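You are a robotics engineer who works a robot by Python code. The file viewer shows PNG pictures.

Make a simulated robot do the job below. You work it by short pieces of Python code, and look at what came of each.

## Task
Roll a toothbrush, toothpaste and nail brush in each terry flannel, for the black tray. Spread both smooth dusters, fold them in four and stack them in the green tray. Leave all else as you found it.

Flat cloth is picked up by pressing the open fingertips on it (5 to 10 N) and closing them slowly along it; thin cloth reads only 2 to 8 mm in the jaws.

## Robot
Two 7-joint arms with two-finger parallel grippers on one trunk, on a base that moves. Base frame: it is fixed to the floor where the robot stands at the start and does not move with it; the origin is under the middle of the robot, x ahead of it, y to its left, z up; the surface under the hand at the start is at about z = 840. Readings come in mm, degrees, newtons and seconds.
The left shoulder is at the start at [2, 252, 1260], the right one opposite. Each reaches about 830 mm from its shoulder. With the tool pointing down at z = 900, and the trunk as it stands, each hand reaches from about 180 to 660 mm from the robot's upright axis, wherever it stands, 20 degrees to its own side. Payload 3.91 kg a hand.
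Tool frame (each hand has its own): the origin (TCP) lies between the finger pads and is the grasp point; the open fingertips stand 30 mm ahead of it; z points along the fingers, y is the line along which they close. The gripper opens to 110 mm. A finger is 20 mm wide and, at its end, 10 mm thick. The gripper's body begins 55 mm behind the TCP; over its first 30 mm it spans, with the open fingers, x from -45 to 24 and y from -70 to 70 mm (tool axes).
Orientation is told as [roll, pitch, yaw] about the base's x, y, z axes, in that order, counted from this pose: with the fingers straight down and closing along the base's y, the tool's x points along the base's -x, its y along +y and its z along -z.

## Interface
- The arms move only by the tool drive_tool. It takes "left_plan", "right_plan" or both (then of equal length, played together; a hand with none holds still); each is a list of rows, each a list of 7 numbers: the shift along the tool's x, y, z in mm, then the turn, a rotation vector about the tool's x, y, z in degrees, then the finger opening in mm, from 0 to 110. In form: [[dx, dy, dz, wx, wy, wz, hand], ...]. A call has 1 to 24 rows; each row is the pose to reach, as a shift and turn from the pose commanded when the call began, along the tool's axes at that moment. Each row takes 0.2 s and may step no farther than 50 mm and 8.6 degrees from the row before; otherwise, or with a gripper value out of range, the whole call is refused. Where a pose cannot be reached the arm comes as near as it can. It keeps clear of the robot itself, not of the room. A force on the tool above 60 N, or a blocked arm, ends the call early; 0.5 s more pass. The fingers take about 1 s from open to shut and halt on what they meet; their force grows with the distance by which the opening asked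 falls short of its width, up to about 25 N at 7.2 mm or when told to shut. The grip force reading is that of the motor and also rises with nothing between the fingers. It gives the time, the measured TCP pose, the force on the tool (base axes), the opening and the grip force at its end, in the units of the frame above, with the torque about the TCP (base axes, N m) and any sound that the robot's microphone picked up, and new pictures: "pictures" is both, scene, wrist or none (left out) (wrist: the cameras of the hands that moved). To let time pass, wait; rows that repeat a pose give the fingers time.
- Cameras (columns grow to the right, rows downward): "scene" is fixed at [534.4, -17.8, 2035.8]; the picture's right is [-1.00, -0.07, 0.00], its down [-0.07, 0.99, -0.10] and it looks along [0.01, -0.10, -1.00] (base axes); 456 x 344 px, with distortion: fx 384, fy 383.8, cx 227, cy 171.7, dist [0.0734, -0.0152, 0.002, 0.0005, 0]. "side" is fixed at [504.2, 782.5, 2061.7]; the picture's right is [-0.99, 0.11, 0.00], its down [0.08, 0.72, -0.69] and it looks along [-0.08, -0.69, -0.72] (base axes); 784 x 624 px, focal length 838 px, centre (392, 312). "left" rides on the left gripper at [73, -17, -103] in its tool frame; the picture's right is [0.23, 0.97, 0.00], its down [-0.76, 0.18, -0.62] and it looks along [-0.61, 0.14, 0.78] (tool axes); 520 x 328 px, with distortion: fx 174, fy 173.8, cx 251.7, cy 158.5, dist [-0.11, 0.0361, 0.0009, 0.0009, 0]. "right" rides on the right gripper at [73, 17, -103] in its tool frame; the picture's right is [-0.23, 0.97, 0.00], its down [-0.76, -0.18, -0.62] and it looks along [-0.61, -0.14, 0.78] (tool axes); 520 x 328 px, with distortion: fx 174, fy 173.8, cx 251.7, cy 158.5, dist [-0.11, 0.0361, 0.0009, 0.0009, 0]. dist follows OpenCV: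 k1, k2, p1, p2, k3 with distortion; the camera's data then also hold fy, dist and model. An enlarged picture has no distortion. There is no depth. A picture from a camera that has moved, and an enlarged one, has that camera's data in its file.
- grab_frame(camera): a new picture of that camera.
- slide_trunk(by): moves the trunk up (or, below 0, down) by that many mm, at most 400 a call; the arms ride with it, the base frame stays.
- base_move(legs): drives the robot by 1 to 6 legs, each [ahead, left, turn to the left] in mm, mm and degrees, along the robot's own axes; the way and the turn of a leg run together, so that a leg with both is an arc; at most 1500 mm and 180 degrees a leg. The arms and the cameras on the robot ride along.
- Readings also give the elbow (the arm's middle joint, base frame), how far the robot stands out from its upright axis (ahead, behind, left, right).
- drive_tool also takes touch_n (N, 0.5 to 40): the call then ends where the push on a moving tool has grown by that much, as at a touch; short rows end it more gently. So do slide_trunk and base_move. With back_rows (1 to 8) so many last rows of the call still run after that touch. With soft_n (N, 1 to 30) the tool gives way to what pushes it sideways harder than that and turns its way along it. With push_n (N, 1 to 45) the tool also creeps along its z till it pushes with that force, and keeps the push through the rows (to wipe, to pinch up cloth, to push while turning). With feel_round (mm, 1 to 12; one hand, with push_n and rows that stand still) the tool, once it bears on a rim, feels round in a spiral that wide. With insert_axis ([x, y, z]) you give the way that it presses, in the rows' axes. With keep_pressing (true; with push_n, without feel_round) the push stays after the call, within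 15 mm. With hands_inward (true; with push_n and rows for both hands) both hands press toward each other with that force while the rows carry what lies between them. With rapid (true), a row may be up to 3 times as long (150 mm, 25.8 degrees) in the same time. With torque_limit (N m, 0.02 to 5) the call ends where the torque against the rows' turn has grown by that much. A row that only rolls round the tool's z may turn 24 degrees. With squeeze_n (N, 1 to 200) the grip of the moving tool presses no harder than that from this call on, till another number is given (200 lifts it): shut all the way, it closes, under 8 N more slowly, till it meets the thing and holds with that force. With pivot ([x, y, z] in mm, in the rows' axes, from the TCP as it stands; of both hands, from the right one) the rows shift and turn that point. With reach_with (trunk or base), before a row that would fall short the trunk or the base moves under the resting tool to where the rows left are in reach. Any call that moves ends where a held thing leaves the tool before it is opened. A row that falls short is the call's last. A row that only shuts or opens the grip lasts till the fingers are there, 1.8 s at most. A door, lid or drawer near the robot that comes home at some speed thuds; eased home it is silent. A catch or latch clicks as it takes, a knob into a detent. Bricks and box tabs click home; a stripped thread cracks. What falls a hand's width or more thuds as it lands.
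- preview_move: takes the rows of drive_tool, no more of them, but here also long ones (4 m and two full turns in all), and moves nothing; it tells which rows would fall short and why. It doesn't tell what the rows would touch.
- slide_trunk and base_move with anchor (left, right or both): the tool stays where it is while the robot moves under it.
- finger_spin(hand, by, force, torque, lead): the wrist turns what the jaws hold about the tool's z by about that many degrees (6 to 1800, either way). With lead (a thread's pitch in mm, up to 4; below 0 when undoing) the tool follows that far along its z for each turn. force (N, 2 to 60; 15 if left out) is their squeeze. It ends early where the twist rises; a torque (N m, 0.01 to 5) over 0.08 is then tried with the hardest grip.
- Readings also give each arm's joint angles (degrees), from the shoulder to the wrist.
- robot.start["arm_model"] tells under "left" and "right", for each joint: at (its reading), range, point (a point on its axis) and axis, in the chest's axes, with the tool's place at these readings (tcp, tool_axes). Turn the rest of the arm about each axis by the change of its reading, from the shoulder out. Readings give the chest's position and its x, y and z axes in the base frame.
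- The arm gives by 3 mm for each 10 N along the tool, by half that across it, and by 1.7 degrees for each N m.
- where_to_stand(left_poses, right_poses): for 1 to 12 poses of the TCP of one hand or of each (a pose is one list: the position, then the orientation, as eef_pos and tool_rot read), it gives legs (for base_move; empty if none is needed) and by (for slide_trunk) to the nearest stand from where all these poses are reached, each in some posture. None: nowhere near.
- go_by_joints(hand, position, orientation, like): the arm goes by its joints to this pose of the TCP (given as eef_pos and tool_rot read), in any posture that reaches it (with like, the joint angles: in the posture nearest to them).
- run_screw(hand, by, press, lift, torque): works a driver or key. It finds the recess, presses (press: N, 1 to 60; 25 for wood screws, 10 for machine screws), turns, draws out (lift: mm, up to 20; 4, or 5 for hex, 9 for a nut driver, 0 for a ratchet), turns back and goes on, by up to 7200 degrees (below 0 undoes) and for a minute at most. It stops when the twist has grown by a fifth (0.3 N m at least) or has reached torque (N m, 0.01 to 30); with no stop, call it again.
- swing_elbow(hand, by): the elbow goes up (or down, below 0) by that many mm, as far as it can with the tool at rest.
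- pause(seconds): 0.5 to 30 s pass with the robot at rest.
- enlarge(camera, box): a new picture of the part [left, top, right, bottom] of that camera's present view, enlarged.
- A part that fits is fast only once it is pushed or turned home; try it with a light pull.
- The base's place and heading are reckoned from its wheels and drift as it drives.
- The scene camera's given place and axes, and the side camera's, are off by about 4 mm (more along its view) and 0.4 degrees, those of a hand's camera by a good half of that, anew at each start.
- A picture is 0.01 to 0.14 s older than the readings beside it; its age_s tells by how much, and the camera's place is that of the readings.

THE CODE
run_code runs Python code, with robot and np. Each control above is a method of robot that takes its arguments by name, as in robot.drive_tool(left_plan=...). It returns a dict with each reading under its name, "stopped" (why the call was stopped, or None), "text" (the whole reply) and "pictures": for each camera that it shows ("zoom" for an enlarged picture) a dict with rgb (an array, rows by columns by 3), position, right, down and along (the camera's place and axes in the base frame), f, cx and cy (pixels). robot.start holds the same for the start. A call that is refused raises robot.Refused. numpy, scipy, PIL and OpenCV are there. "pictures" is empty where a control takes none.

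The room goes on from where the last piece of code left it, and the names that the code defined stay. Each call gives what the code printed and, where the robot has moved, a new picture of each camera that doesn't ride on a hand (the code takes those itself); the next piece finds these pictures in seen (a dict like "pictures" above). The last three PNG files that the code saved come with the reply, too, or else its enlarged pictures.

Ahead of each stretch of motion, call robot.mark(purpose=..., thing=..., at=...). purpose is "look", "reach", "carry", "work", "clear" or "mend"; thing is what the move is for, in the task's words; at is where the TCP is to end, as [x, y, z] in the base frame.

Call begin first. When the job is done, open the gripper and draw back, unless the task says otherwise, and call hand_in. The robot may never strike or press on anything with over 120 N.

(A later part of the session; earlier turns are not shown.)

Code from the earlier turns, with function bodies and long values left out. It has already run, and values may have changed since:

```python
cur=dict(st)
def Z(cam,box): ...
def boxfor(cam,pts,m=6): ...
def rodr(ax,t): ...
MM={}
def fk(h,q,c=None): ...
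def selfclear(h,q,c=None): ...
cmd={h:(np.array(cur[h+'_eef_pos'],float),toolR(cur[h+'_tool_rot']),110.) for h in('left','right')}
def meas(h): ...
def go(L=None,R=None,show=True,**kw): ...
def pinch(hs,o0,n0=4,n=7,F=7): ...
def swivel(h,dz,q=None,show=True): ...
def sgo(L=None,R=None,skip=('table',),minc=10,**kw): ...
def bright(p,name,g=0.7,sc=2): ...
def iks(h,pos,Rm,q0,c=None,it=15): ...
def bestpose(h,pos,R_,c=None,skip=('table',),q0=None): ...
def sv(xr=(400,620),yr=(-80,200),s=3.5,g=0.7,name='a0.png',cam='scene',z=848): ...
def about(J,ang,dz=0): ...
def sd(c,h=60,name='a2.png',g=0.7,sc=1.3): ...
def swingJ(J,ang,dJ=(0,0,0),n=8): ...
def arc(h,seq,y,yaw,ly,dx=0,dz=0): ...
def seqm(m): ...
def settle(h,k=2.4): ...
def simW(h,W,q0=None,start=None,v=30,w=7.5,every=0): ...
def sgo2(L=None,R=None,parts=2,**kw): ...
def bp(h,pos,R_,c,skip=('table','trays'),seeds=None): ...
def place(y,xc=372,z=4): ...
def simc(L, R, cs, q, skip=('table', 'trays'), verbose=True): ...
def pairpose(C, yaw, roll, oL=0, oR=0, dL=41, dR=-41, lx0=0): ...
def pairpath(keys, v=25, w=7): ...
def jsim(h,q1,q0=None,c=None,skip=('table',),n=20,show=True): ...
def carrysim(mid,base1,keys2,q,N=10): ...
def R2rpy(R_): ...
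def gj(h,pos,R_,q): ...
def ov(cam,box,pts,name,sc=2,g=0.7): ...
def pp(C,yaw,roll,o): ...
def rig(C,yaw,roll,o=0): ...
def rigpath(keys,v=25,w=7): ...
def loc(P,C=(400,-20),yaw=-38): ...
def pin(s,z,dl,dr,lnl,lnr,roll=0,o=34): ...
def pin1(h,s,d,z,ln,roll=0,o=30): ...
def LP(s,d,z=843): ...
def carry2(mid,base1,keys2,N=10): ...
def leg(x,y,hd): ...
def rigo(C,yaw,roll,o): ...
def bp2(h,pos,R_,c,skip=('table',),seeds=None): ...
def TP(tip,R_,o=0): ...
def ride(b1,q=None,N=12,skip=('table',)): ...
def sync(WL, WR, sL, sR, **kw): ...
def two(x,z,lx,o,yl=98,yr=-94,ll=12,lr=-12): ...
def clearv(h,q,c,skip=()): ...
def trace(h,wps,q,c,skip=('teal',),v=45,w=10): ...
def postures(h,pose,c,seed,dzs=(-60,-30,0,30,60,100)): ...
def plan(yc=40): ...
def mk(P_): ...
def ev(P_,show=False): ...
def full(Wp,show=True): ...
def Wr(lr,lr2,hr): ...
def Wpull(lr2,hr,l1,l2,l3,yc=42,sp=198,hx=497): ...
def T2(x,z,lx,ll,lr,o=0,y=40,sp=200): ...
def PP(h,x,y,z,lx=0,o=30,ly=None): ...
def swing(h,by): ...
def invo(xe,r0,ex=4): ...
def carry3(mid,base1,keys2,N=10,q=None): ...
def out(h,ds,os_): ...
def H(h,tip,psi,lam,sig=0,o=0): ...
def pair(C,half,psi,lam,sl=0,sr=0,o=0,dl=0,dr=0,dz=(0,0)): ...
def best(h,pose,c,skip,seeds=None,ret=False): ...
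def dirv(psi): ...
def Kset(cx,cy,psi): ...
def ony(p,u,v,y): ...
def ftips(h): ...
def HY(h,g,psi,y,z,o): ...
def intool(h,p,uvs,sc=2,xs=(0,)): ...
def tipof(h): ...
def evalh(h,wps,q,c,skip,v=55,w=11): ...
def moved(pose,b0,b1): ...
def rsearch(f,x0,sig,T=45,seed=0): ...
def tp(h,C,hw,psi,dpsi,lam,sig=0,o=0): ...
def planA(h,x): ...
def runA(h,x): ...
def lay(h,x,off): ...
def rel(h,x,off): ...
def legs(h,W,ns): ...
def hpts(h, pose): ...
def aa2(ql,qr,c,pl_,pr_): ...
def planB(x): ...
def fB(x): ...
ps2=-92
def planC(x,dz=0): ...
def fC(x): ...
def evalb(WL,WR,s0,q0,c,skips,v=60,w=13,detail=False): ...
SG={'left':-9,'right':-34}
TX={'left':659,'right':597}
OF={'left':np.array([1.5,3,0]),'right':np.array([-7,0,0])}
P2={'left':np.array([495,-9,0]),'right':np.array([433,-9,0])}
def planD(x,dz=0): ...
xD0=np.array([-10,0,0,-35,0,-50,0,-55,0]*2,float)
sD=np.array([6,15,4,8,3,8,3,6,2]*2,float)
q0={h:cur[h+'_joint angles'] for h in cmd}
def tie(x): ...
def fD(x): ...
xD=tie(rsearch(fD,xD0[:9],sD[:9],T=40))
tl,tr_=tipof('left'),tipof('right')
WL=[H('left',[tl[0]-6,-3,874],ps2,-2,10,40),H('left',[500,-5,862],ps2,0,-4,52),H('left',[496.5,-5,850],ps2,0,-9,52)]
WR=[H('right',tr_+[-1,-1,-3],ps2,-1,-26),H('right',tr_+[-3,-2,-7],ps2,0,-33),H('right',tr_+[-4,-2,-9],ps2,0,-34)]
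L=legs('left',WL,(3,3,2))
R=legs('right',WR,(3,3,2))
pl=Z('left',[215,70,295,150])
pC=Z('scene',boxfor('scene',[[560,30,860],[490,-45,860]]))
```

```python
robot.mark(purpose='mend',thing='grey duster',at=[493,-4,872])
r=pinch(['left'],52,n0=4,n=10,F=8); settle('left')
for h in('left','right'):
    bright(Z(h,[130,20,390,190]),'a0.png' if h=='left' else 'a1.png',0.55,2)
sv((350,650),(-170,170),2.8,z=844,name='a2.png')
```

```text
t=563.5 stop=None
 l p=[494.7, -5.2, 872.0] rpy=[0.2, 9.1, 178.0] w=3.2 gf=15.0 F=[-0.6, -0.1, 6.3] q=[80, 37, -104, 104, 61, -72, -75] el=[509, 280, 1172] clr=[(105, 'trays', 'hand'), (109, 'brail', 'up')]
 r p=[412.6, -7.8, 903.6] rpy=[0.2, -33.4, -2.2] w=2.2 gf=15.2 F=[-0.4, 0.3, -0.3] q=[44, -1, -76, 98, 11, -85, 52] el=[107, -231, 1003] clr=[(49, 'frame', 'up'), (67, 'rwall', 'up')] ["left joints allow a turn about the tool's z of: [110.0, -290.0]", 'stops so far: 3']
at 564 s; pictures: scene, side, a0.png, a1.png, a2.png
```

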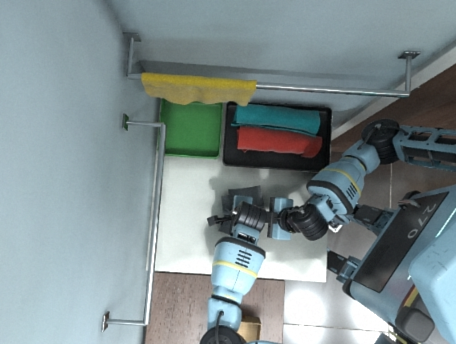

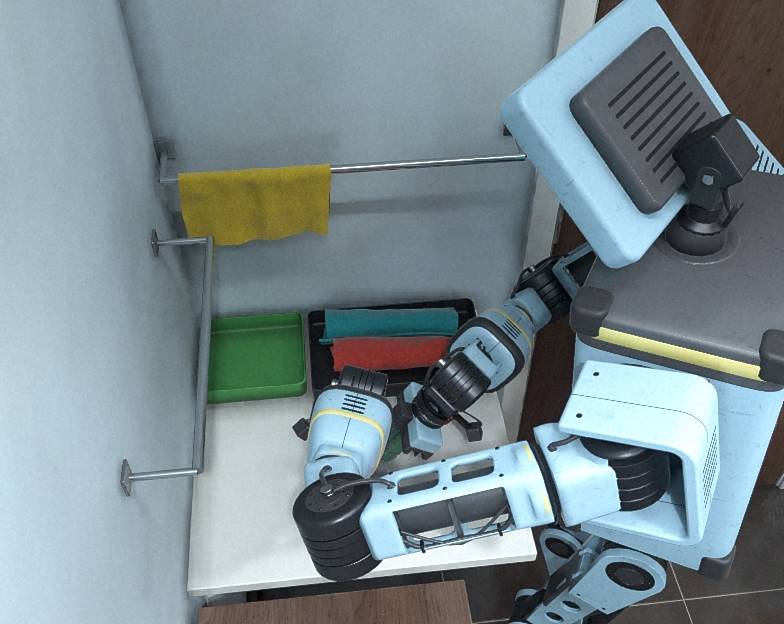

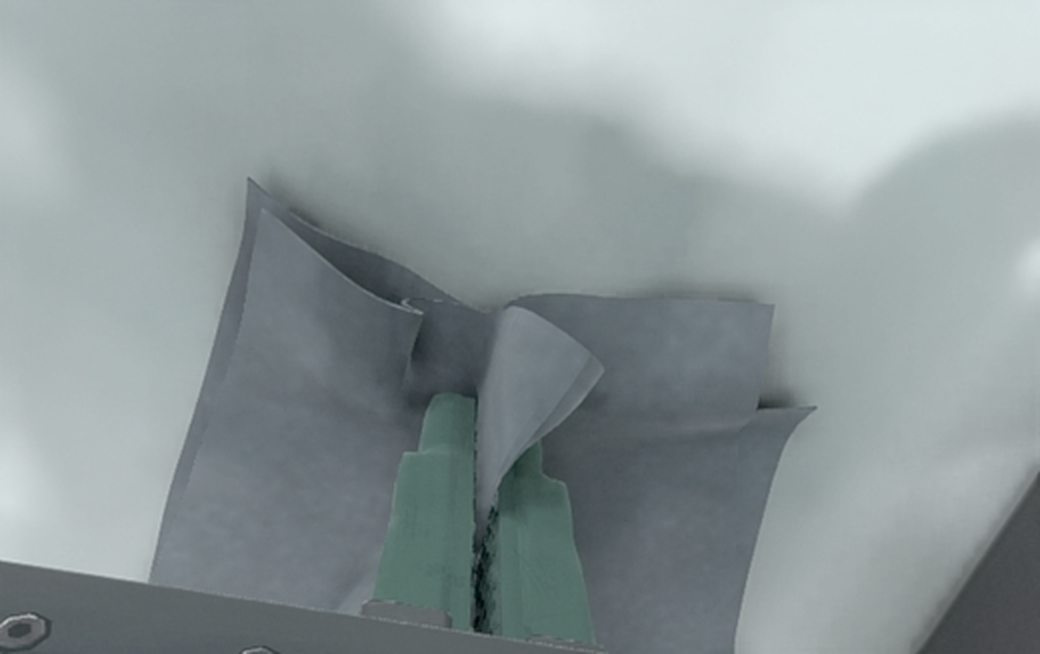

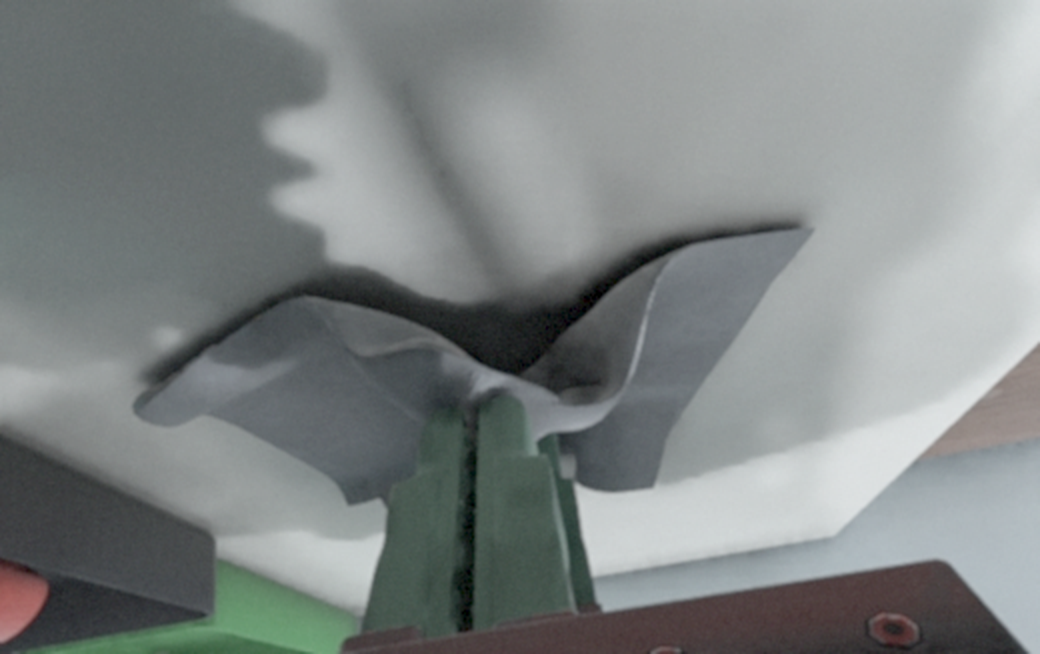

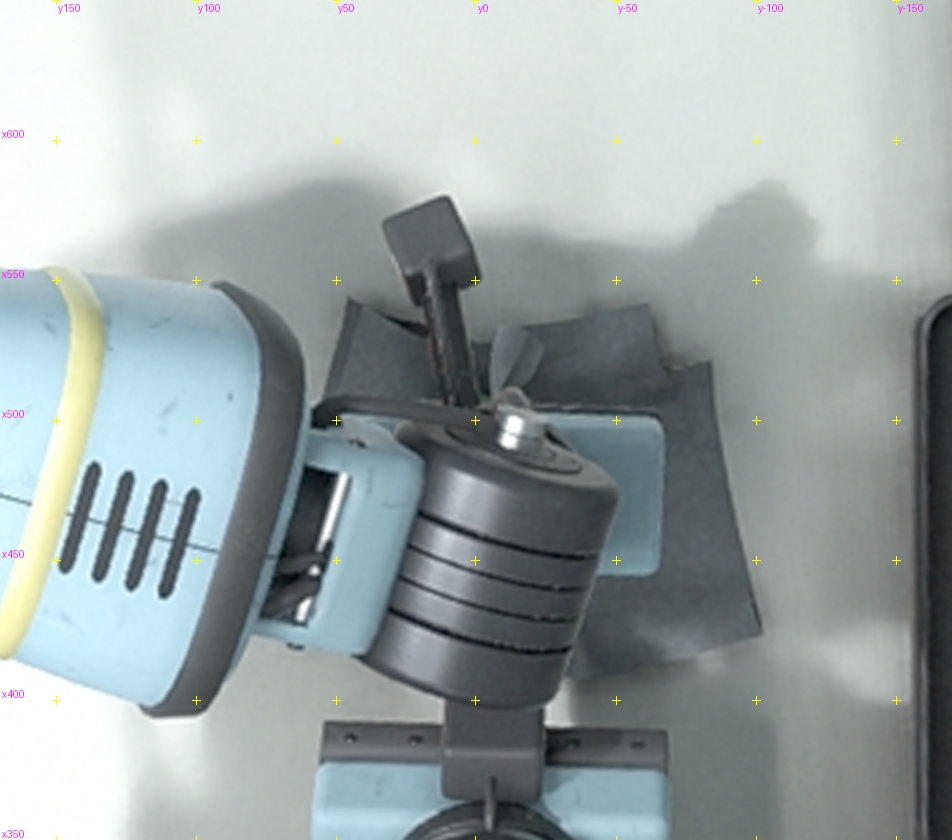

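```python
tr_=tipof('right'); print(tr_,tipof('left'))
WR=[H('right',[tr_[0]-1,-9,872],ps2,0,-34,36),H('right',[424,-10,854],ps2,0,-34,52)]
R=legs('right',WR,(3,3))
robot.mark(purpose='mend',thing='grey duster',at=[float(v) for v in WR[-1][0]])
r=sgo(None,R,skip=('table','trays'))
bright(Z('right',[130,20,390,190]),'a0.png',0.55,2)
bright(Z('left',[130,20,390,190]),'a1.png',0.55,2)
```

```text
[428.75179681  -7.60819114 879.        ] [499.4381681   -5.47024385 839.75276627]
sim right {'c': (47, 'frame', 'up', 4), 's': 69, 'e': 0.1} [ 42.   0. -78.  97.   9. -81.  52.] [  96. -233.  995.]
sim arm-arm 19
preview: every row is in reach
t=565.0 stop=None
 l p=[494.6, -5.2, 872.0] rpy=[0.1, 9.2, 178.0] w=3.2 gf=15.2 F=[-0.9, 0.1, 6.3] q=[80, 37, -104, 104, 61, -72, -75] el=[509, 280, 1172] clr=[(105, 'trays', 'hand'), (109, 'brail', 'up')]
 r p=[407.9, -10.7, 879.0] rpy=[0.1, -33.6, -2.2] w=52.0 gf=0.1 F=[0.4, -0.1, 0.9] q=[42, 0, -78, 97, 9, -81, 52] el=[96, -232, 995] clr=[(48, 'frame', 'up'), (66, 'rwall', 'up')] ["right joints allow a turn about the tool's z of: [60.0, -180.0]", 'stops so far: 3']
at 565 s; pictures: scene, side, a0.png, a1.png
```

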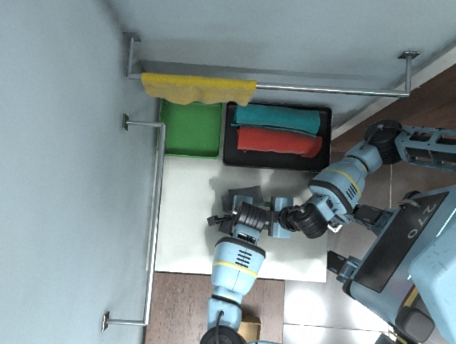

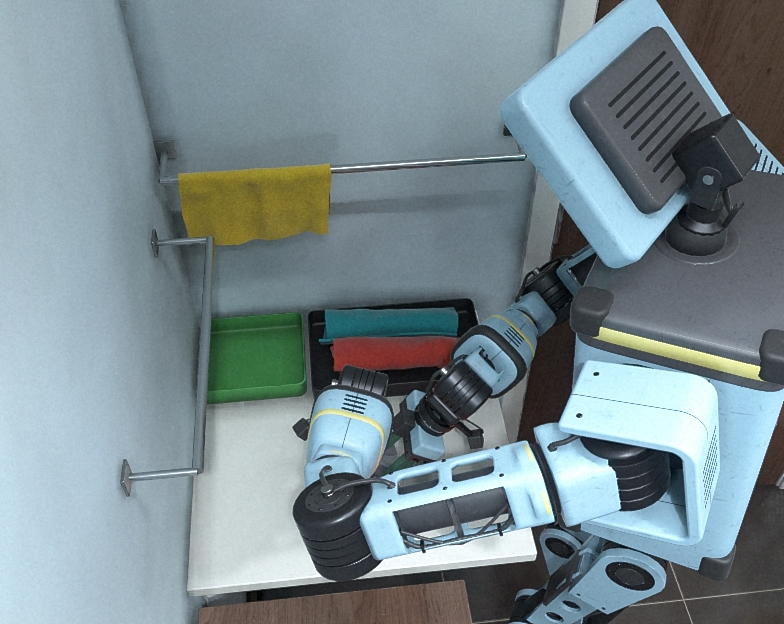

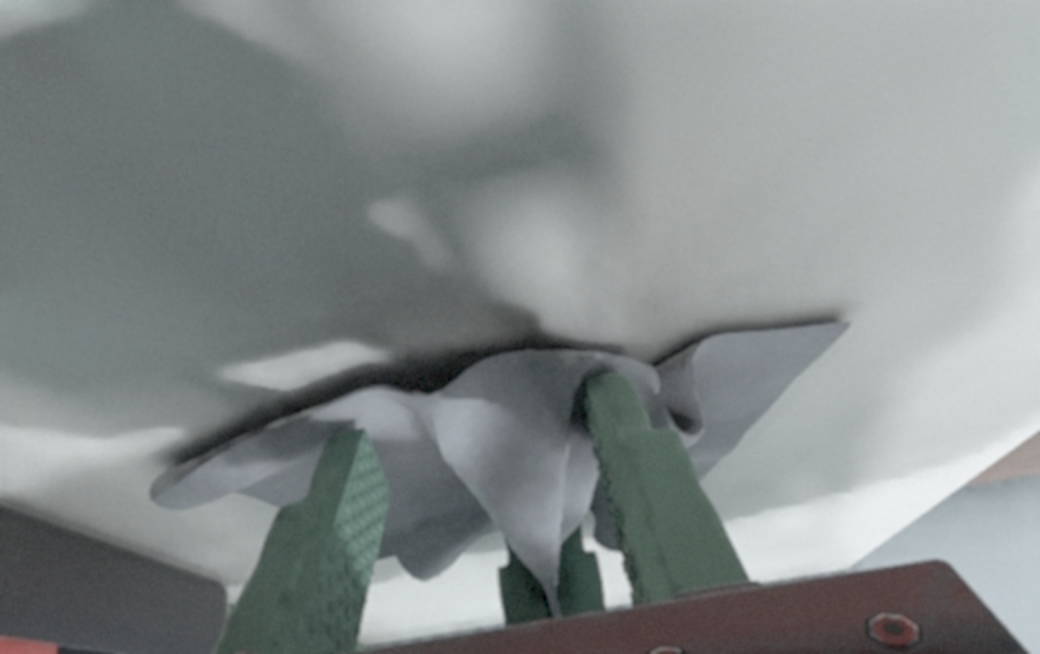

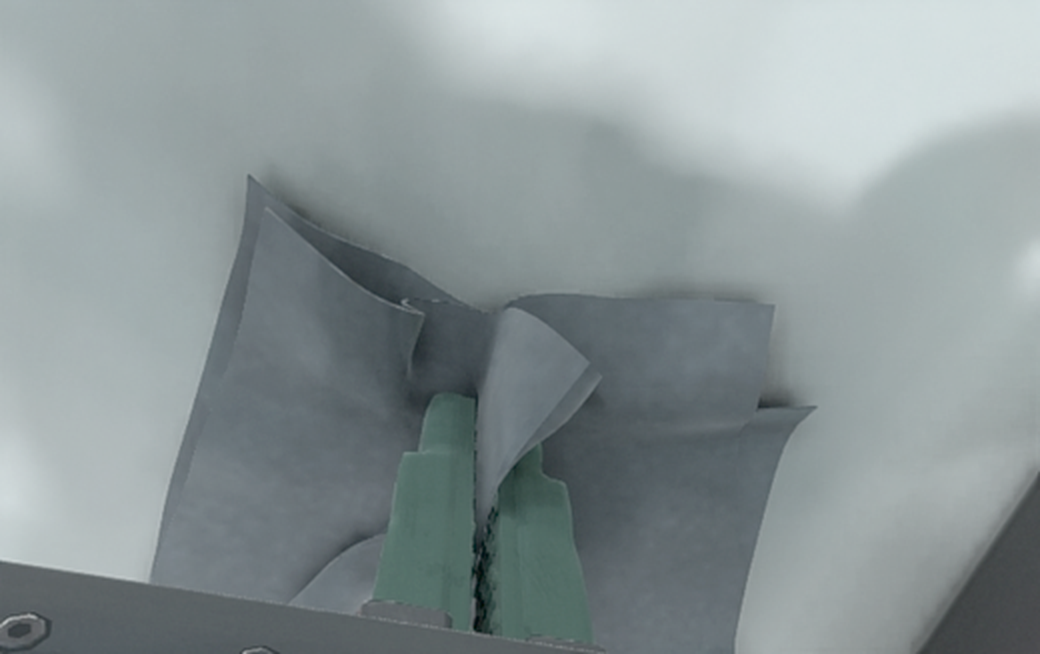

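```python
WR=[H('right',[426,-9,858],ps2,0,-34,26),H('right',[428,-8,860],ps2,0,-34,0)]
R=legs('right',WR,(5,5)); R+=[R[-1]]
robot.mark(purpose='mend',thing='grey duster',at=[float(v) for v in WR[-1][0]])
r=go(None,R)
bright(Z('right',[130,20,390,190]),'a0.png',0.55,2)
bright(Z('left',[130,20,390,190]),'a1.png',0.55,2)
```

```text
t=570.1 stop=None
 l p=[494.6, -5.2, 872.0] rpy=[0.2, 9.2, 178.0] w=3.2 gf=15.3 F=[-0.4, -0.2, 6.5] q=[80, 37, -104, 104, 61, -72, -74] el=[509, 280, 1172] clr=[(106, 'trays', 'hand'), (109, 'brail', 'up')]
 r p=[412.0, -8.0, 884.5] rpy=[0.0, -33.6, -1.8] w=2.5 gf=15.2 F=[-0.4, 0.0, 0.2] q=[43, 0, -78, 96, 10, -82, 52] el=[103, -232, 999] clr=[(49, 'frame', 'up'), (67, 'rwall', 'up')] ["right joints allow a turn about the tool's z of: [50.0, -170.0]", 'stops so far: 3']
at 570 s; pictures: scene, side, a0.png, a1.png
```

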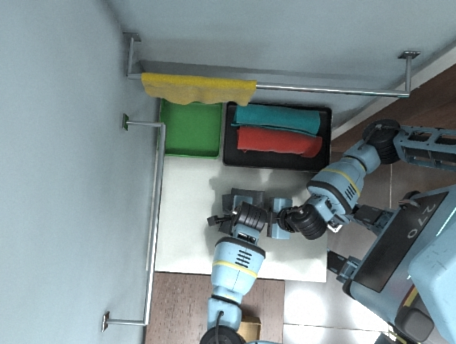

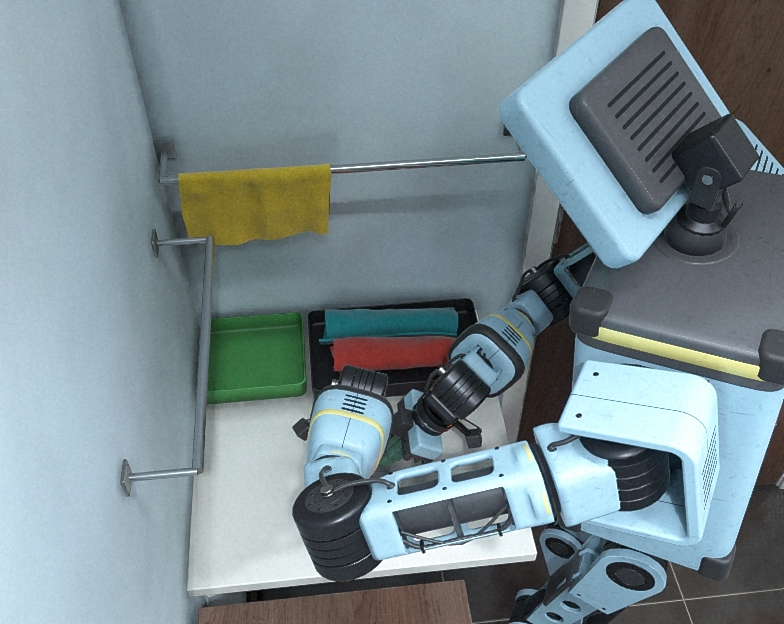

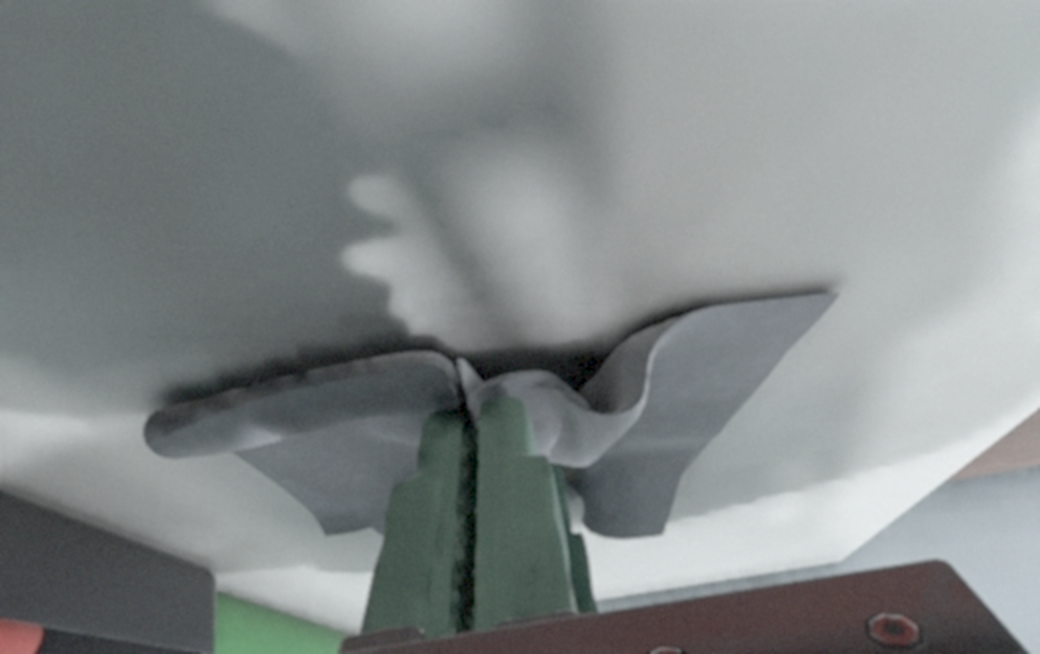

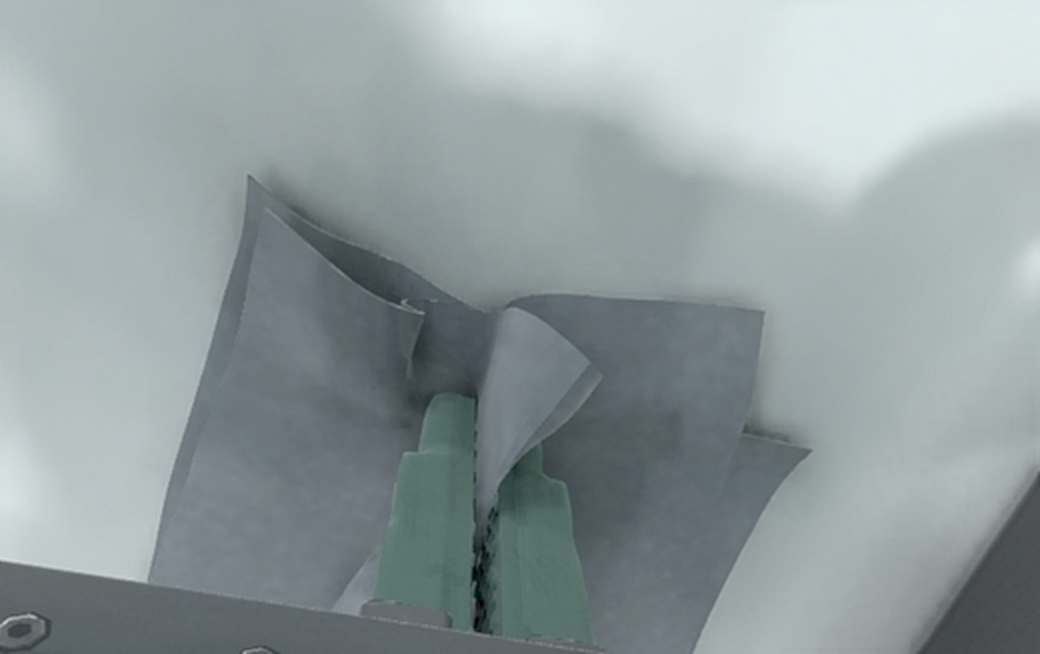

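```python
tl=meas('left')[0]+meas('left')[1]@[0,0,30]; tr_=tipof('right'); print(tl,tr_)
WL=[H('left',tl+[1,-1,35],ps2,-2,-9),H('left',tl+[10,-16,92],ps2,-12,-9)]; WR=[H('right',tr_+[1,-1,33],ps2,-2,-34),H('right',tr_+[10,-12,90],ps2,-12,-34)]
q0={h:cur[h+'_joint angles'] for h in cmd}; evalb(WL,WR,cmd,q0,None,('table','trays'),v=20,w=6,detail=True)
L,R=sync(WL,WR,cmd['left'],cmd['right'],v=16,w=6)
robot.mark(purpose='work',thing='grey duster',at=[float(v) for v in WL[-1][0]])
r=sgo(L,R,skip=('table','trays'))
bright(Z('right',[150,40,370,190]),'a0.png',0.55,2)
bright(Z('left',[150,40,370,190]),'a1.png',0.55,2)
sd([480,-15,900],100,'a2.png')
```

```text
[499.38982991  -5.47204792 842.38609247] [428.  -8. 860.]
0 (54, 'err') (53, 'frame up') 44 [83, 40, -102, 108, 63, -74, -74] [46, -2, -77, 100, 11, -88, 52] [115, -231, 1008]
1 (54, 'err') (52, 'j2') 43 [86, 46, -97, 114, 65, -70, -75] [53, -6, -77, 100, 11, -101, 48] [151, -223, 1039]
sim left {'c': (98, 'brail', 'fore', 6), 's': 216, 'e': 0.2} [ 86.  46. -97. 114.  65. -70. -75.] [ 514.  325. 1210.]
sim right {'c': (48, 'frame', 'up', 0), 's': 70, 'e': 0.2} [  53.   -6.  -77.  100.   11. -101.   48.] [ 151. -223. 1039.]
sim arm-arm 25
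preview: every row is in reach
t=572.5 stop=None
 l p=[504.1, -15.2, 963.1] rpy=[11.8, 8.6, 179.8] w=3.0 gf=14.1 F=[-0.2, -0.2, -0.1] q=[85, 46, -97, 114, 65, -70, -76] el=[514, 324, 1208] clr=[(98, 'brail', 'fore'), (164, 'bwall', 'hand')]
 r p=[423.2, -15.0, 973.8] rpy=[-14.1, -32.6, 6.1] w=2.5 gf=15.6 F=[-0.5, 0.1, 0.5] q=[53, -6, -77, 100, 12, -100, 48] el=[152, -223, 1040] clr=[(57, 'frame', 'up'), (75, 'rwall', 'up')] ["left joints allow a turn about the tool's z of: [100.0, -290.0]", "right joints allow a turn about the tool's z of: [40.0, -170.0]", 'stops so far: 3']
at 573 s; pictures: scene, side, a0.png, a1.png, a2.png
```

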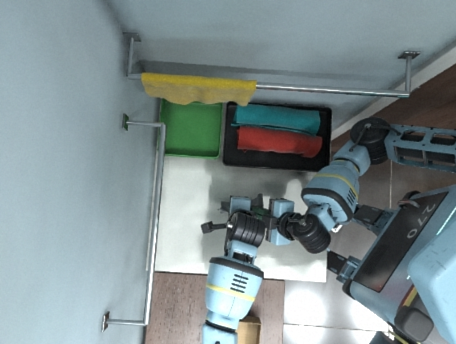

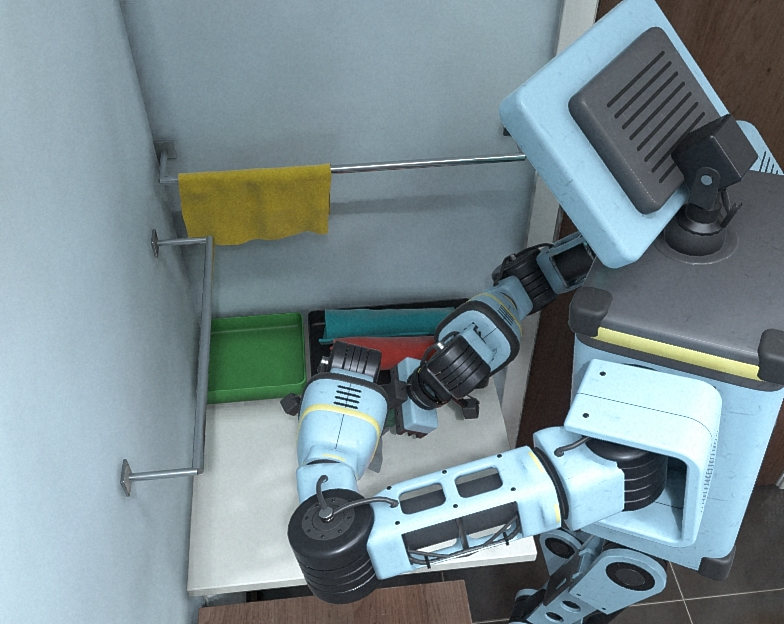

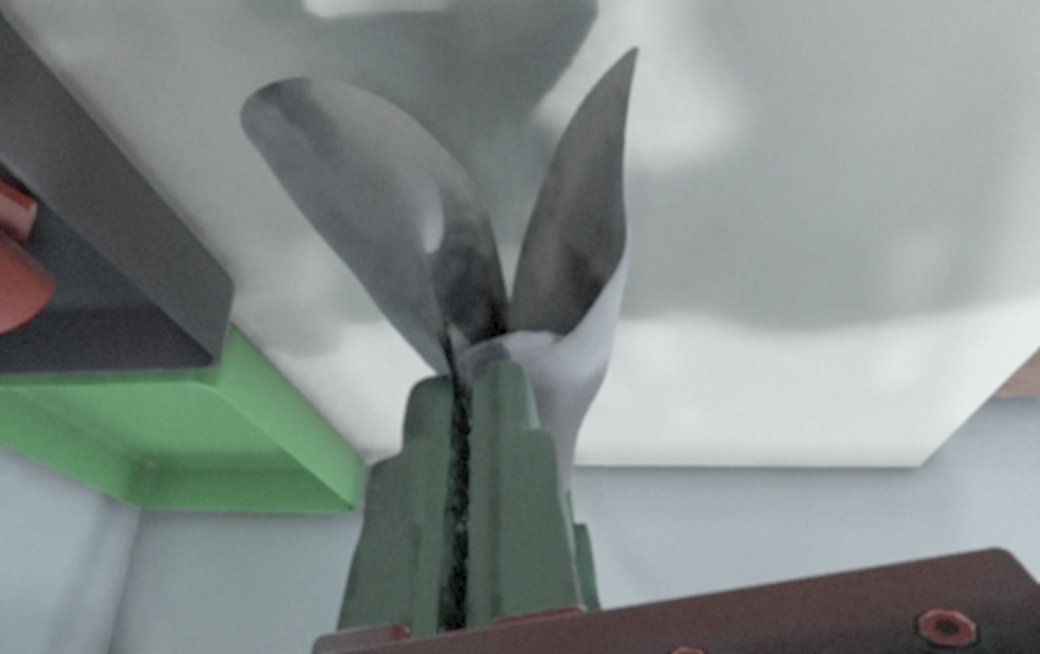

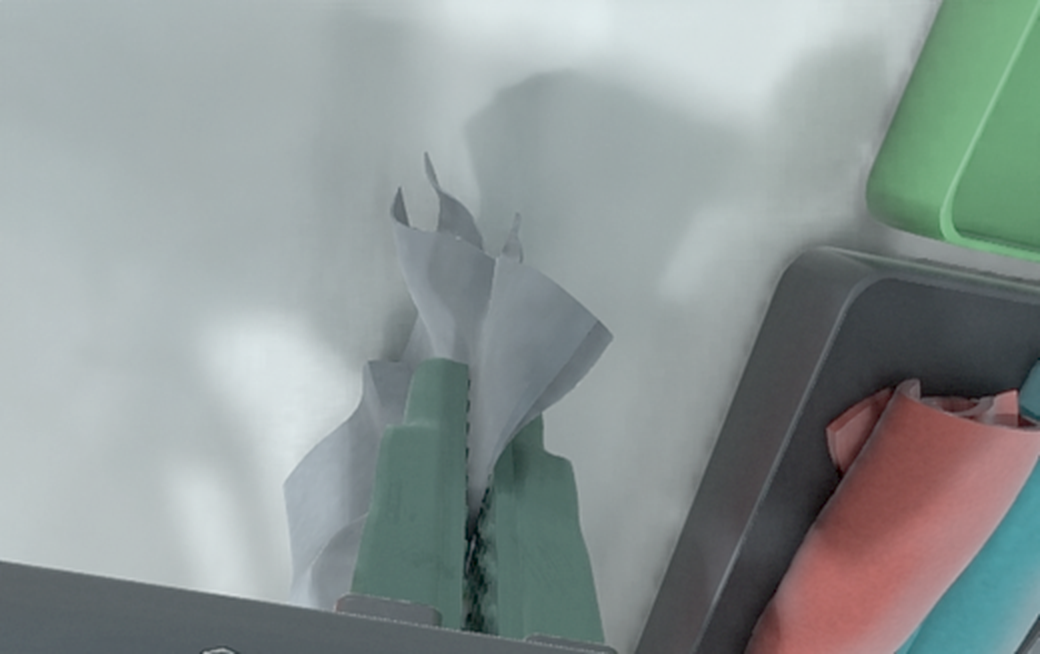

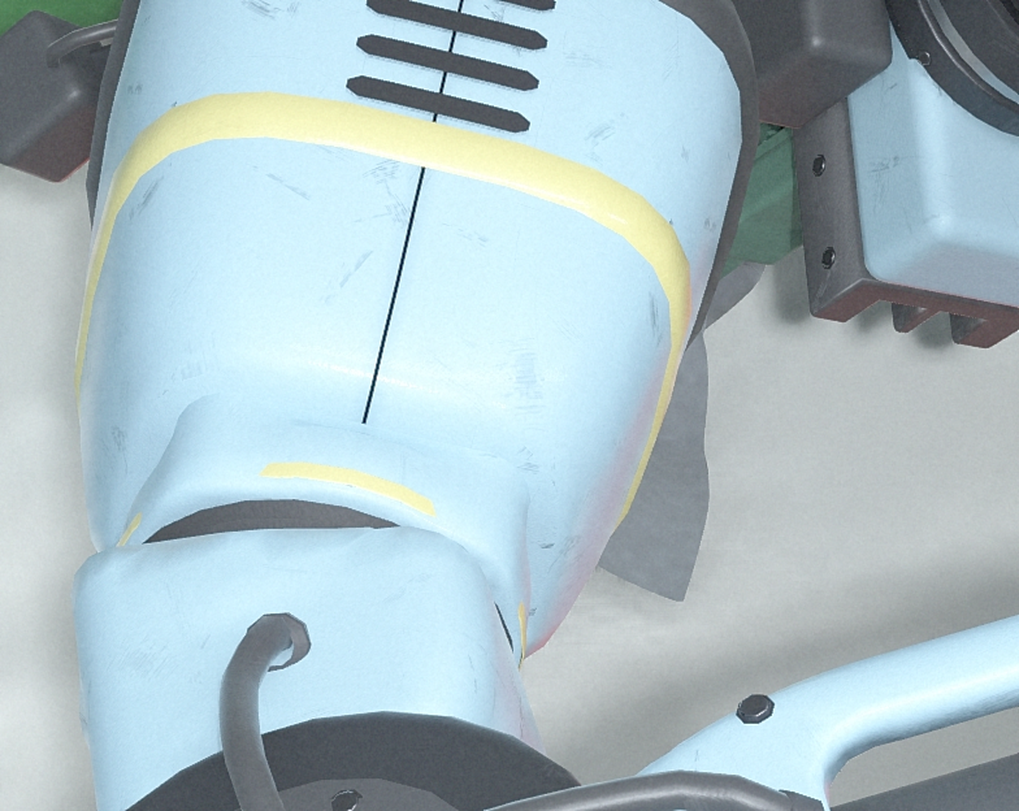

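```python
def duo(tip,psi,lam,o=0,dx=-71.4,up=16,dl=0,sl=-9,sr=-34):
    Rz=rodr([0,0,1],np.radians(psi+92)); tip=np.array(tip,float)
    return H('left',tip,psi,lam,sl,o),H('right',tip+Rz@[dx,up*np.sin(np.radians(-lam)),up*np.cos(np.radians(lam))],psi,lam+dl,sr,o)
def planE(x):
    K=[duo([590+x[0],-125,968],-92+x[1],x[2]),duo([660,-230,968],-92+x[3],x[4],dl=x[8]),duo([660,-322,928],-92+x[5],x[6],dl=x[8]),duo([660,-254,855],-92+x[7],-42),duo([660,-232,858],-92+x[7],-42,14),duo([645,-175,925],-92+x[7],-42,16)]
    return [k[0] for k in K],[k[1] for k in K]
q0={h:cur[h+'_joint angles'] for h in cmd}
for x in ([10,2,-38,2,-52,2,-55,2,0],[20,4,-40,4,-55,4,-57,3,-6],[20,4,-40,4,-50,4,-50,3,-10]):
    o,q=evalb(*planE(x),cmd,q0,None,('table','trays'),v=30,w=7,detail=True); print()
```

```text
0 (54, 'brail fore') (36, 'j2') 44 [81, 43, -88, 94, 69, -44, -87] [67, -9, -82, 80, 9, -98, 34] [197, -232, 1105]
1 (29, 'bwall hand') (37, 'j2') 44 [76, 26, -82, 64, 87, -29, -113] [72, -9, -86, 61, 6, -85, 26] [207, -240, 1130]
2 (29, 'bwall hand') (11, 'frame up') 21 [74, -4, -65, 16, 106, -32, -155] [71, -2, -88, 56, 3, -74, 27] [188, -274, 1118]
3 (29, 'bwall hand') (21, 'frame up') 27 [71, 7, -80, 31, 94, -33, -134] [65, -9, -86, 48, 6, -66, 32] [190, -231, 1092]
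4 (29, 'bwall hand') (26, 'j2') 40 [71, 14, -83, 42, 91, -32, -126] [65, -11, -86, 48, 6, -68, 33] [193, -219, 1093]
5 (34, 'bwall hand') (25, 'j2') 44 [78, 32, -90, 73, 79, -33, -102] [67, -11, -85, 63, 7, -84, 32] [201, -223, 1107]

0 (53, 'brail fore') (33, 'j2') 44 [80, 43, -88, 94, 67, -42, -85] [68, -9, -83, 78, 9, -95, 32] [199, -231, 1109]
1 (34, 'bwall hand') (31, 'j2') 44 [76, 27, -83, 66, 84, -25, -108] [72, -10, -92, 60, 1, -86, 26] [208, -235, 1128]
2 (34, 'bwall hand') (16, 'frame up') 32 [72, 0, -69, 25, 103, -27, -147] [71, -3, -94, 55, -1, -74, 28] [189, -269, 1117]
3 (31, 'bwall hand') (24, 'frame up') 33 [71, 7, -82, 32, 94, -32, -131] [65, -8, -87, 49, 7, -66, 32] [189, -236, 1094]
4 (31, 'bwall hand') (32, 'j2') 44 [71, 14, -85, 43, 90, -31, -123] [65, -10, -88, 49, 7, -68, 33] [193, -225, 1094]
5 (36, 'bwall hand') (31, 'j2') 44 [79, 32, -91, 73, 78, -33, -99] [68, -10, -86, 64, 9, -83, 32] [200, -229, 1110]

0 (53, 'brail fore') (33, 'j2') 44 [80, 43, -88, 94, 67, -42, -85] [68, -9, -83, 78, 9, -95, 32] [199, -231, 1109]
1 (34, 'bwall hand') (34, 'j2') 44 [78, 26, -84, 65, 81, -31, -105] [73, -9, -91, 60, 2, -85, 26] [207, -237, 1129]
2 (34, 'bwall hand') (9, 'frame up') 25 [76, -4, -71, 16, 100, -32, -143] [71, -2, -92, 56, 1, -74, 27] [187, -276, 1118]
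3 (31, 'bwall hand') (18, 'frame up') 29 [71, 7, -80, 32, 93, -32, -131] [65, -8, -87, 49, 7, -66, 32] [189, -236, 1094]
4 (31, 'bwall hand') (32, 'j2') 43 [71, 14, -83, 43, 89, -31, -123] [65, -10, -87, 49, 7, -68, 33] [192, -225, 1094]
5 (36, 'bwall hand') (30, 'j2') 44 [78, 32, -90, 73, 77, -34, -100] [68, -10, -86, 64, 8, -83, 32] [200, -229, 1109]
at 573 s; pictures: none, as the robot has not moved
```

```python
xE=[20,4,-40,4,-55,4,-57,3,-5]; WLe,WRe=planE(xE)
L,R=sync(WLe[:2],WRe[:2],cmd['left'],cmd['right'],v=26,w=6); print(len(L))
robot.mark(purpose='carry',thing='grey duster',at=[float(v) for v in WLe[3][0]])
r=sgo(L,R,skip=('table','trays'))
bright(Z('right',[110,0,410,190]),'a0.png',0.55,2)
bright(Z('left',[110,0,410,190]),'a1.png',0.55,2)
sd([640,-250,900],110,'a2.png')
```

```text
11
sim left {'c': (19, 'bwall', 'hand', 10), 's': 197, 'e': 0} [  75.   27.  -83.   66.   84.  -25. -108.] [ 499.  224. 1153.]
sim right {'c': (43, 'frame', 'up', 8), 's': 84, 'e': 0} [ 72.  -9. -91.  60.   2. -85.  26.] [ 207. -236. 1129.]
sim arm-arm 26
preview: every row is in reach
t=576.1 stop=None
 l p=[654.4, -206.7, 982.4] rpy=[54.9, 5.3, -170.7] w=3.0 gf=14.8 F=[0.4, -0.2, 0.0] q=[75, 27, -82, 66, 83, -26, -108] el=[499, 223, 1151] clr=[(19, 'bwall', 'hand'), (52, 'brail', 'fore')]
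 r p=[572.7, -202.6, 985.9] rpy=[-64.2, -16.0, 32.5] w=2.5 gf=15.2 F=[-0.5, 0.5, 0.4] q=[72, -10, -90, 59, 1, -84, 25] el=[207, -234, 1124] clr=[(48, 'frame', 'up'), (60, 'rrail_s', 'up')] ["left joints allow a turn about the tool's z of: [60.0, -290.0]", "right joints allow a turn about the tool's z of: [140.0, -160.0]", 'stops so far: 3']
at 576 s; pictures: scene, side, a0.png, a1.png, a2.png
```

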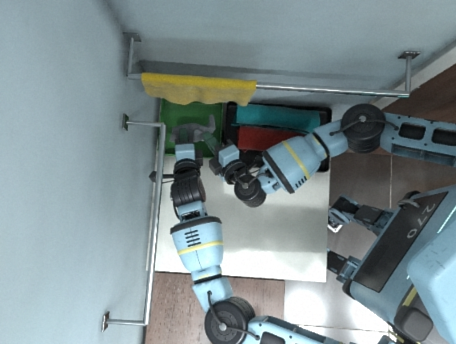

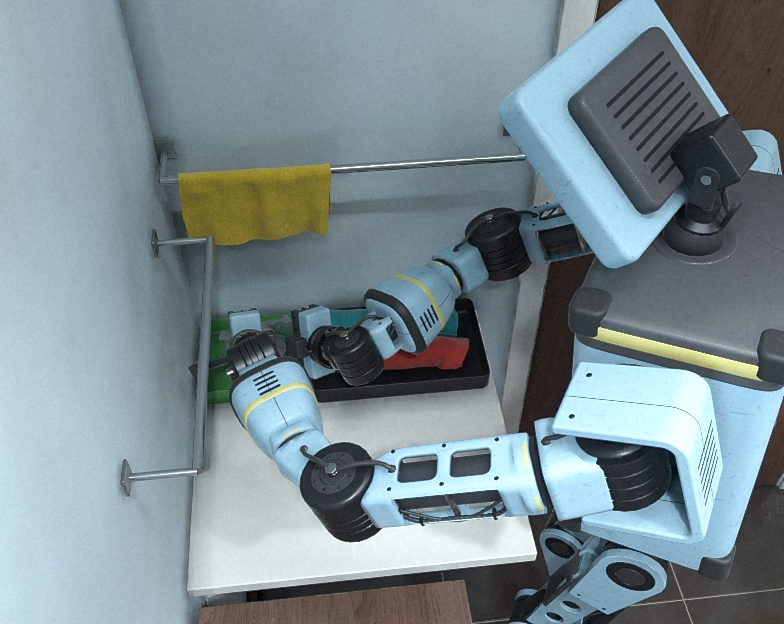

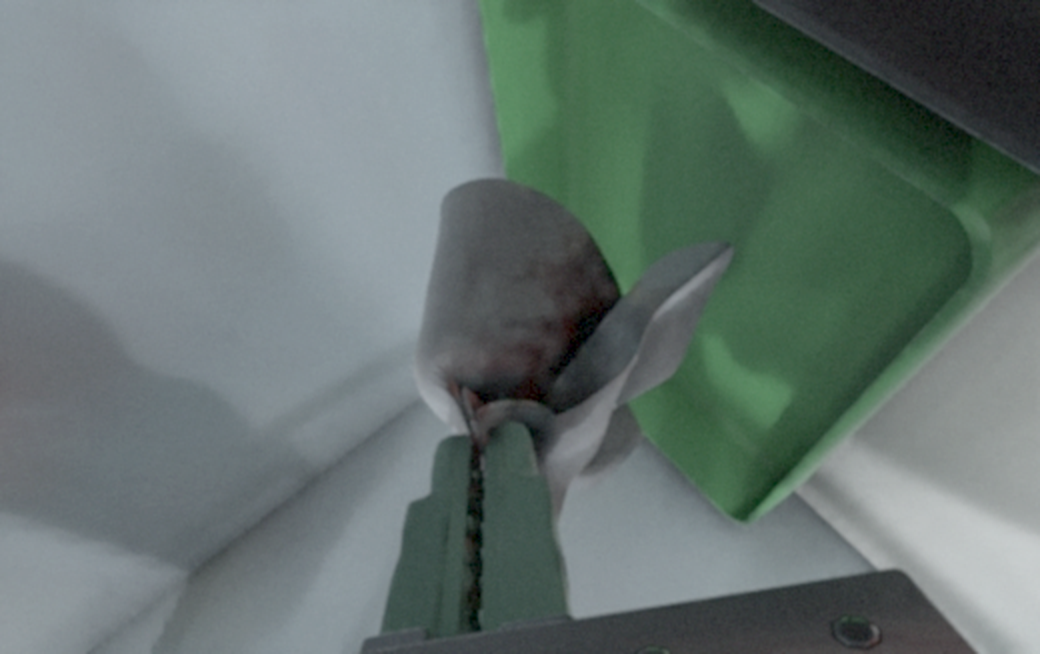

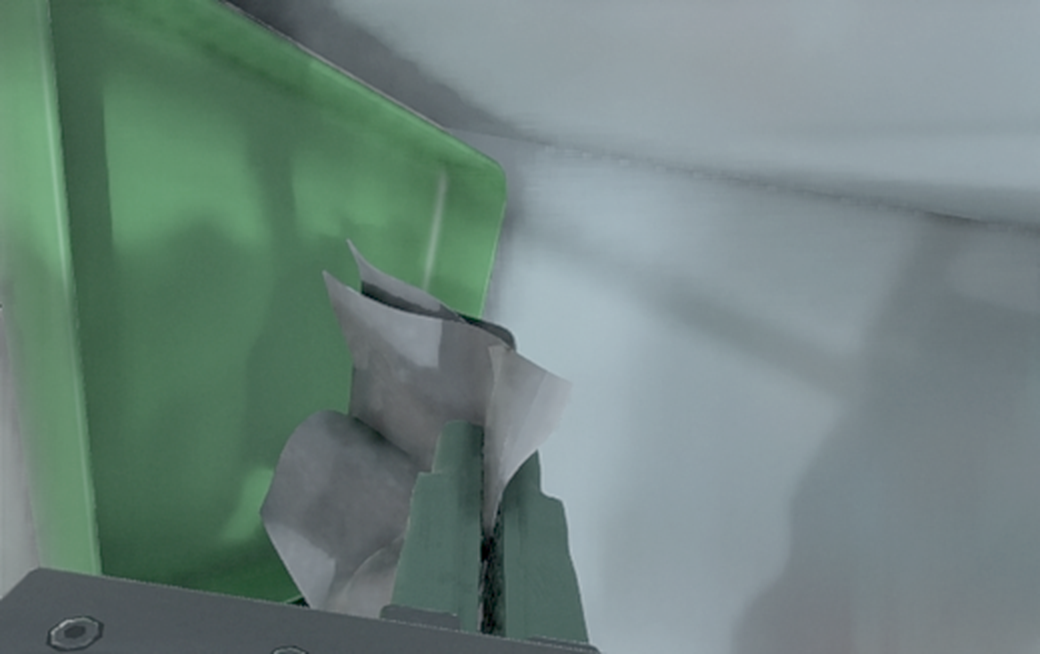

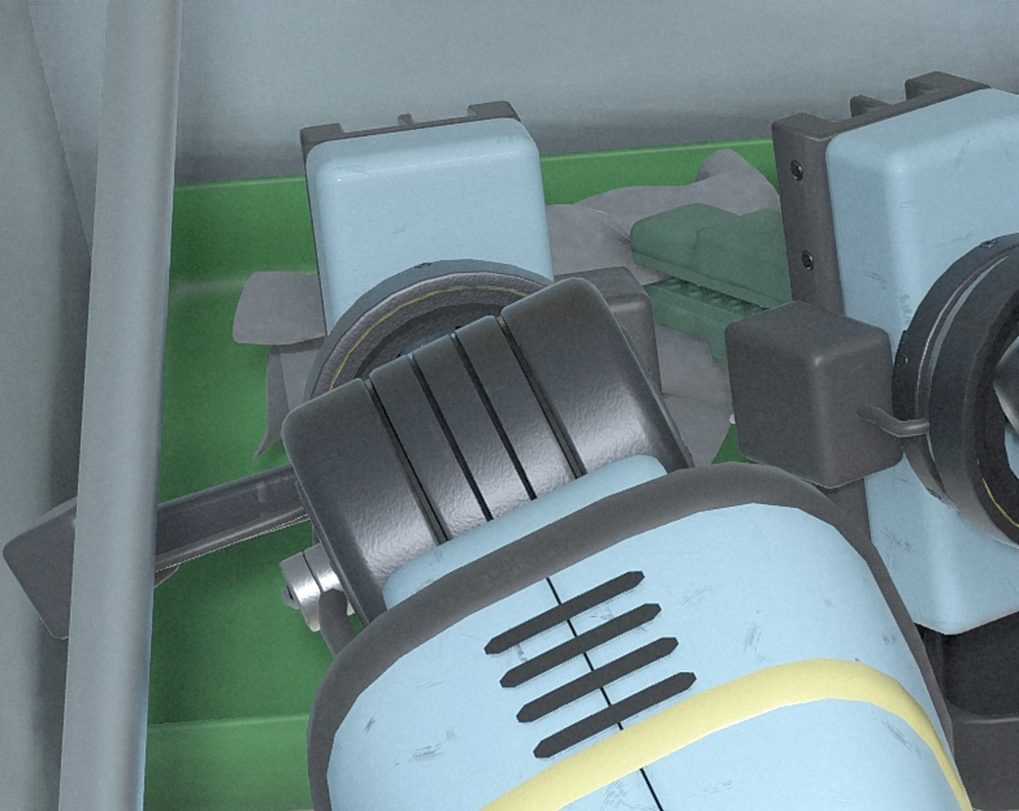

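```python
sv((540,760),(-340,-150),4,z=930,name='a0.png',g=0.6)
```

```text
at 576 s; pictures: a0.png
```

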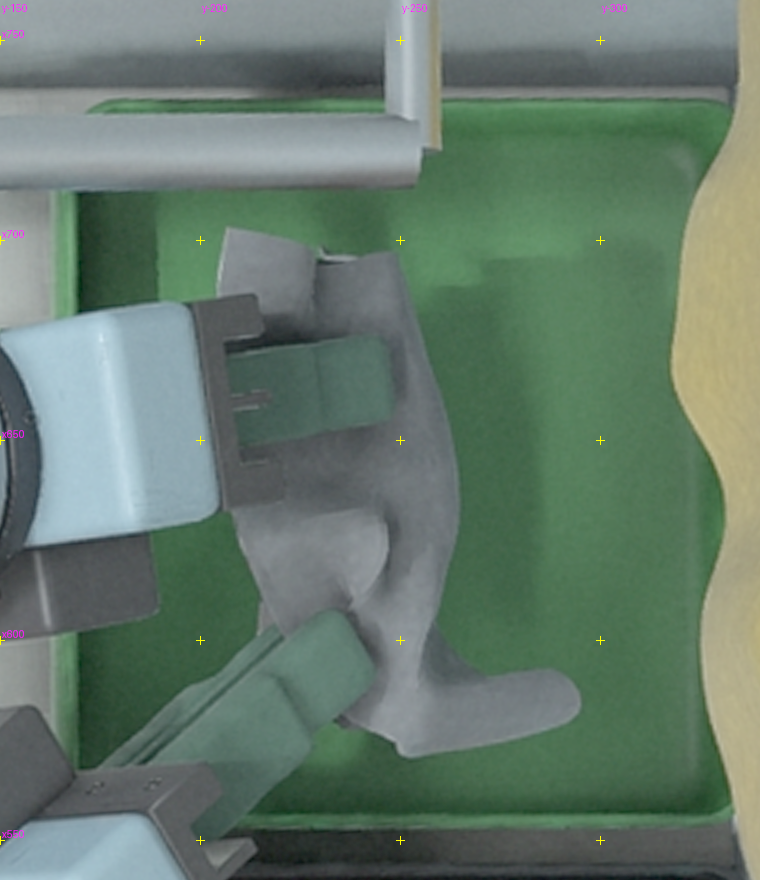

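```python
K=[duo([666,-315,935],-89,-57,dl=-5,dx=-78,sl=-10),duo([666,-290,890],-89,-50,dl=-2,dx=-79,sl=-10),duo([666,-252,855],-89,-42,dx=-79,sl=-10,up=13)]
WL=[k[0] for k in K]; WR=[k[1] for k in K]
q0={h:cur[h+'_joint angles'] for h in cmd}; o,q=evalb(WL,WR,cmd,q0,None,('table','trays'),v=20,w=7,detail=True)
assert o.min()>12
robot.mark(purpose='carry',thing='grey duster',at=[float(v) for v in WL[-1][0]])
L,R=sync(WL[:1],WR[:1],cmd['left'],cmd['right'],v=20,w=6); l,r_=sync(WL[1:],WR[1:],WL[0],WR[0],v=15,w=6); L+=l; R+=r_
r=sgo(L,R,skip=('table','trays'))
sv((540,760),(-360,-150),4,z=850,name='a2.png',g=0.6)
bright(Z('right',[110,0,410,190]),'a0.png',0.55,2)
bright(Z('left',[110,0,410,190]),'a1.png',0.55,2)
```

```text
0 (28, 'bwall hand') (18, 'frame up') 33 [72, 3, -70, 29, 101, -27, -143] [71, -3, -92, 56, -1, -76, 26] [191, -267, 1116]
1 (28, 'bwall hand') (23, 'frame up') 32 [71, 3, -73, 26, 99, -29, -141] [67, -5, -89, 53, 2, -71, 29] [188, -254, 1101]
2 (28, 'bwall hand') (37, 'frame up') 35 [71, 7, -81, 32, 92, -32, -131] [65, -7, -86, 49, 6, -66, 31] [187, -237, 1090]
sim left {'c': (13, 'bwall', 'hand', 4), 's': 136, 'e': 0.3} [  71.    8.  -81.   32.   92.  -31. -130.] [ 450.  124. 1121.]
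sim right {'c': (13, 'frame', 'up', 4), 's': 100, 'e': 0.3} [ 65.  -7. -86.  50.   6. -66.  31.] [ 187. -237. 1090.]
sim arm-arm 2
preview: every row is in reach
t=579.6 stop=None
 l p=[659.6, -231.9, 873.7] rpy=[42.3, 7.4, -172.2] w=3.2 gf=14.6 F=[-1.2, -1.0, 0.2] q=[70, 7, -78, 31, 90, -32, -132] el=[446, 121, 1118] clr=[(-2, 'trays', 'hand'), (14, 'bwall', 'hand')]
 r p=[571.4, -232.4, 881.6] rpy=[-46.6, -24.2, 25.5] w=2.5 gf=15.5 F=[1.3, -1.2, 7.2] q=[65, -8, -86, 48, 7, -65, 30] el=[188, -234, 1091] clr=[(2, 'trays', 'hand'), (45, 'frame', 'up')] ["left joints allow a turn about the tool's z of: [40.0, -300.0]", "right joints allow a turn about the tool's z of: [140.0, -170.0]", 'stops so far: 3']
at 580 s; pictures: scene, side, a2.png, a0.png, a1.png
```

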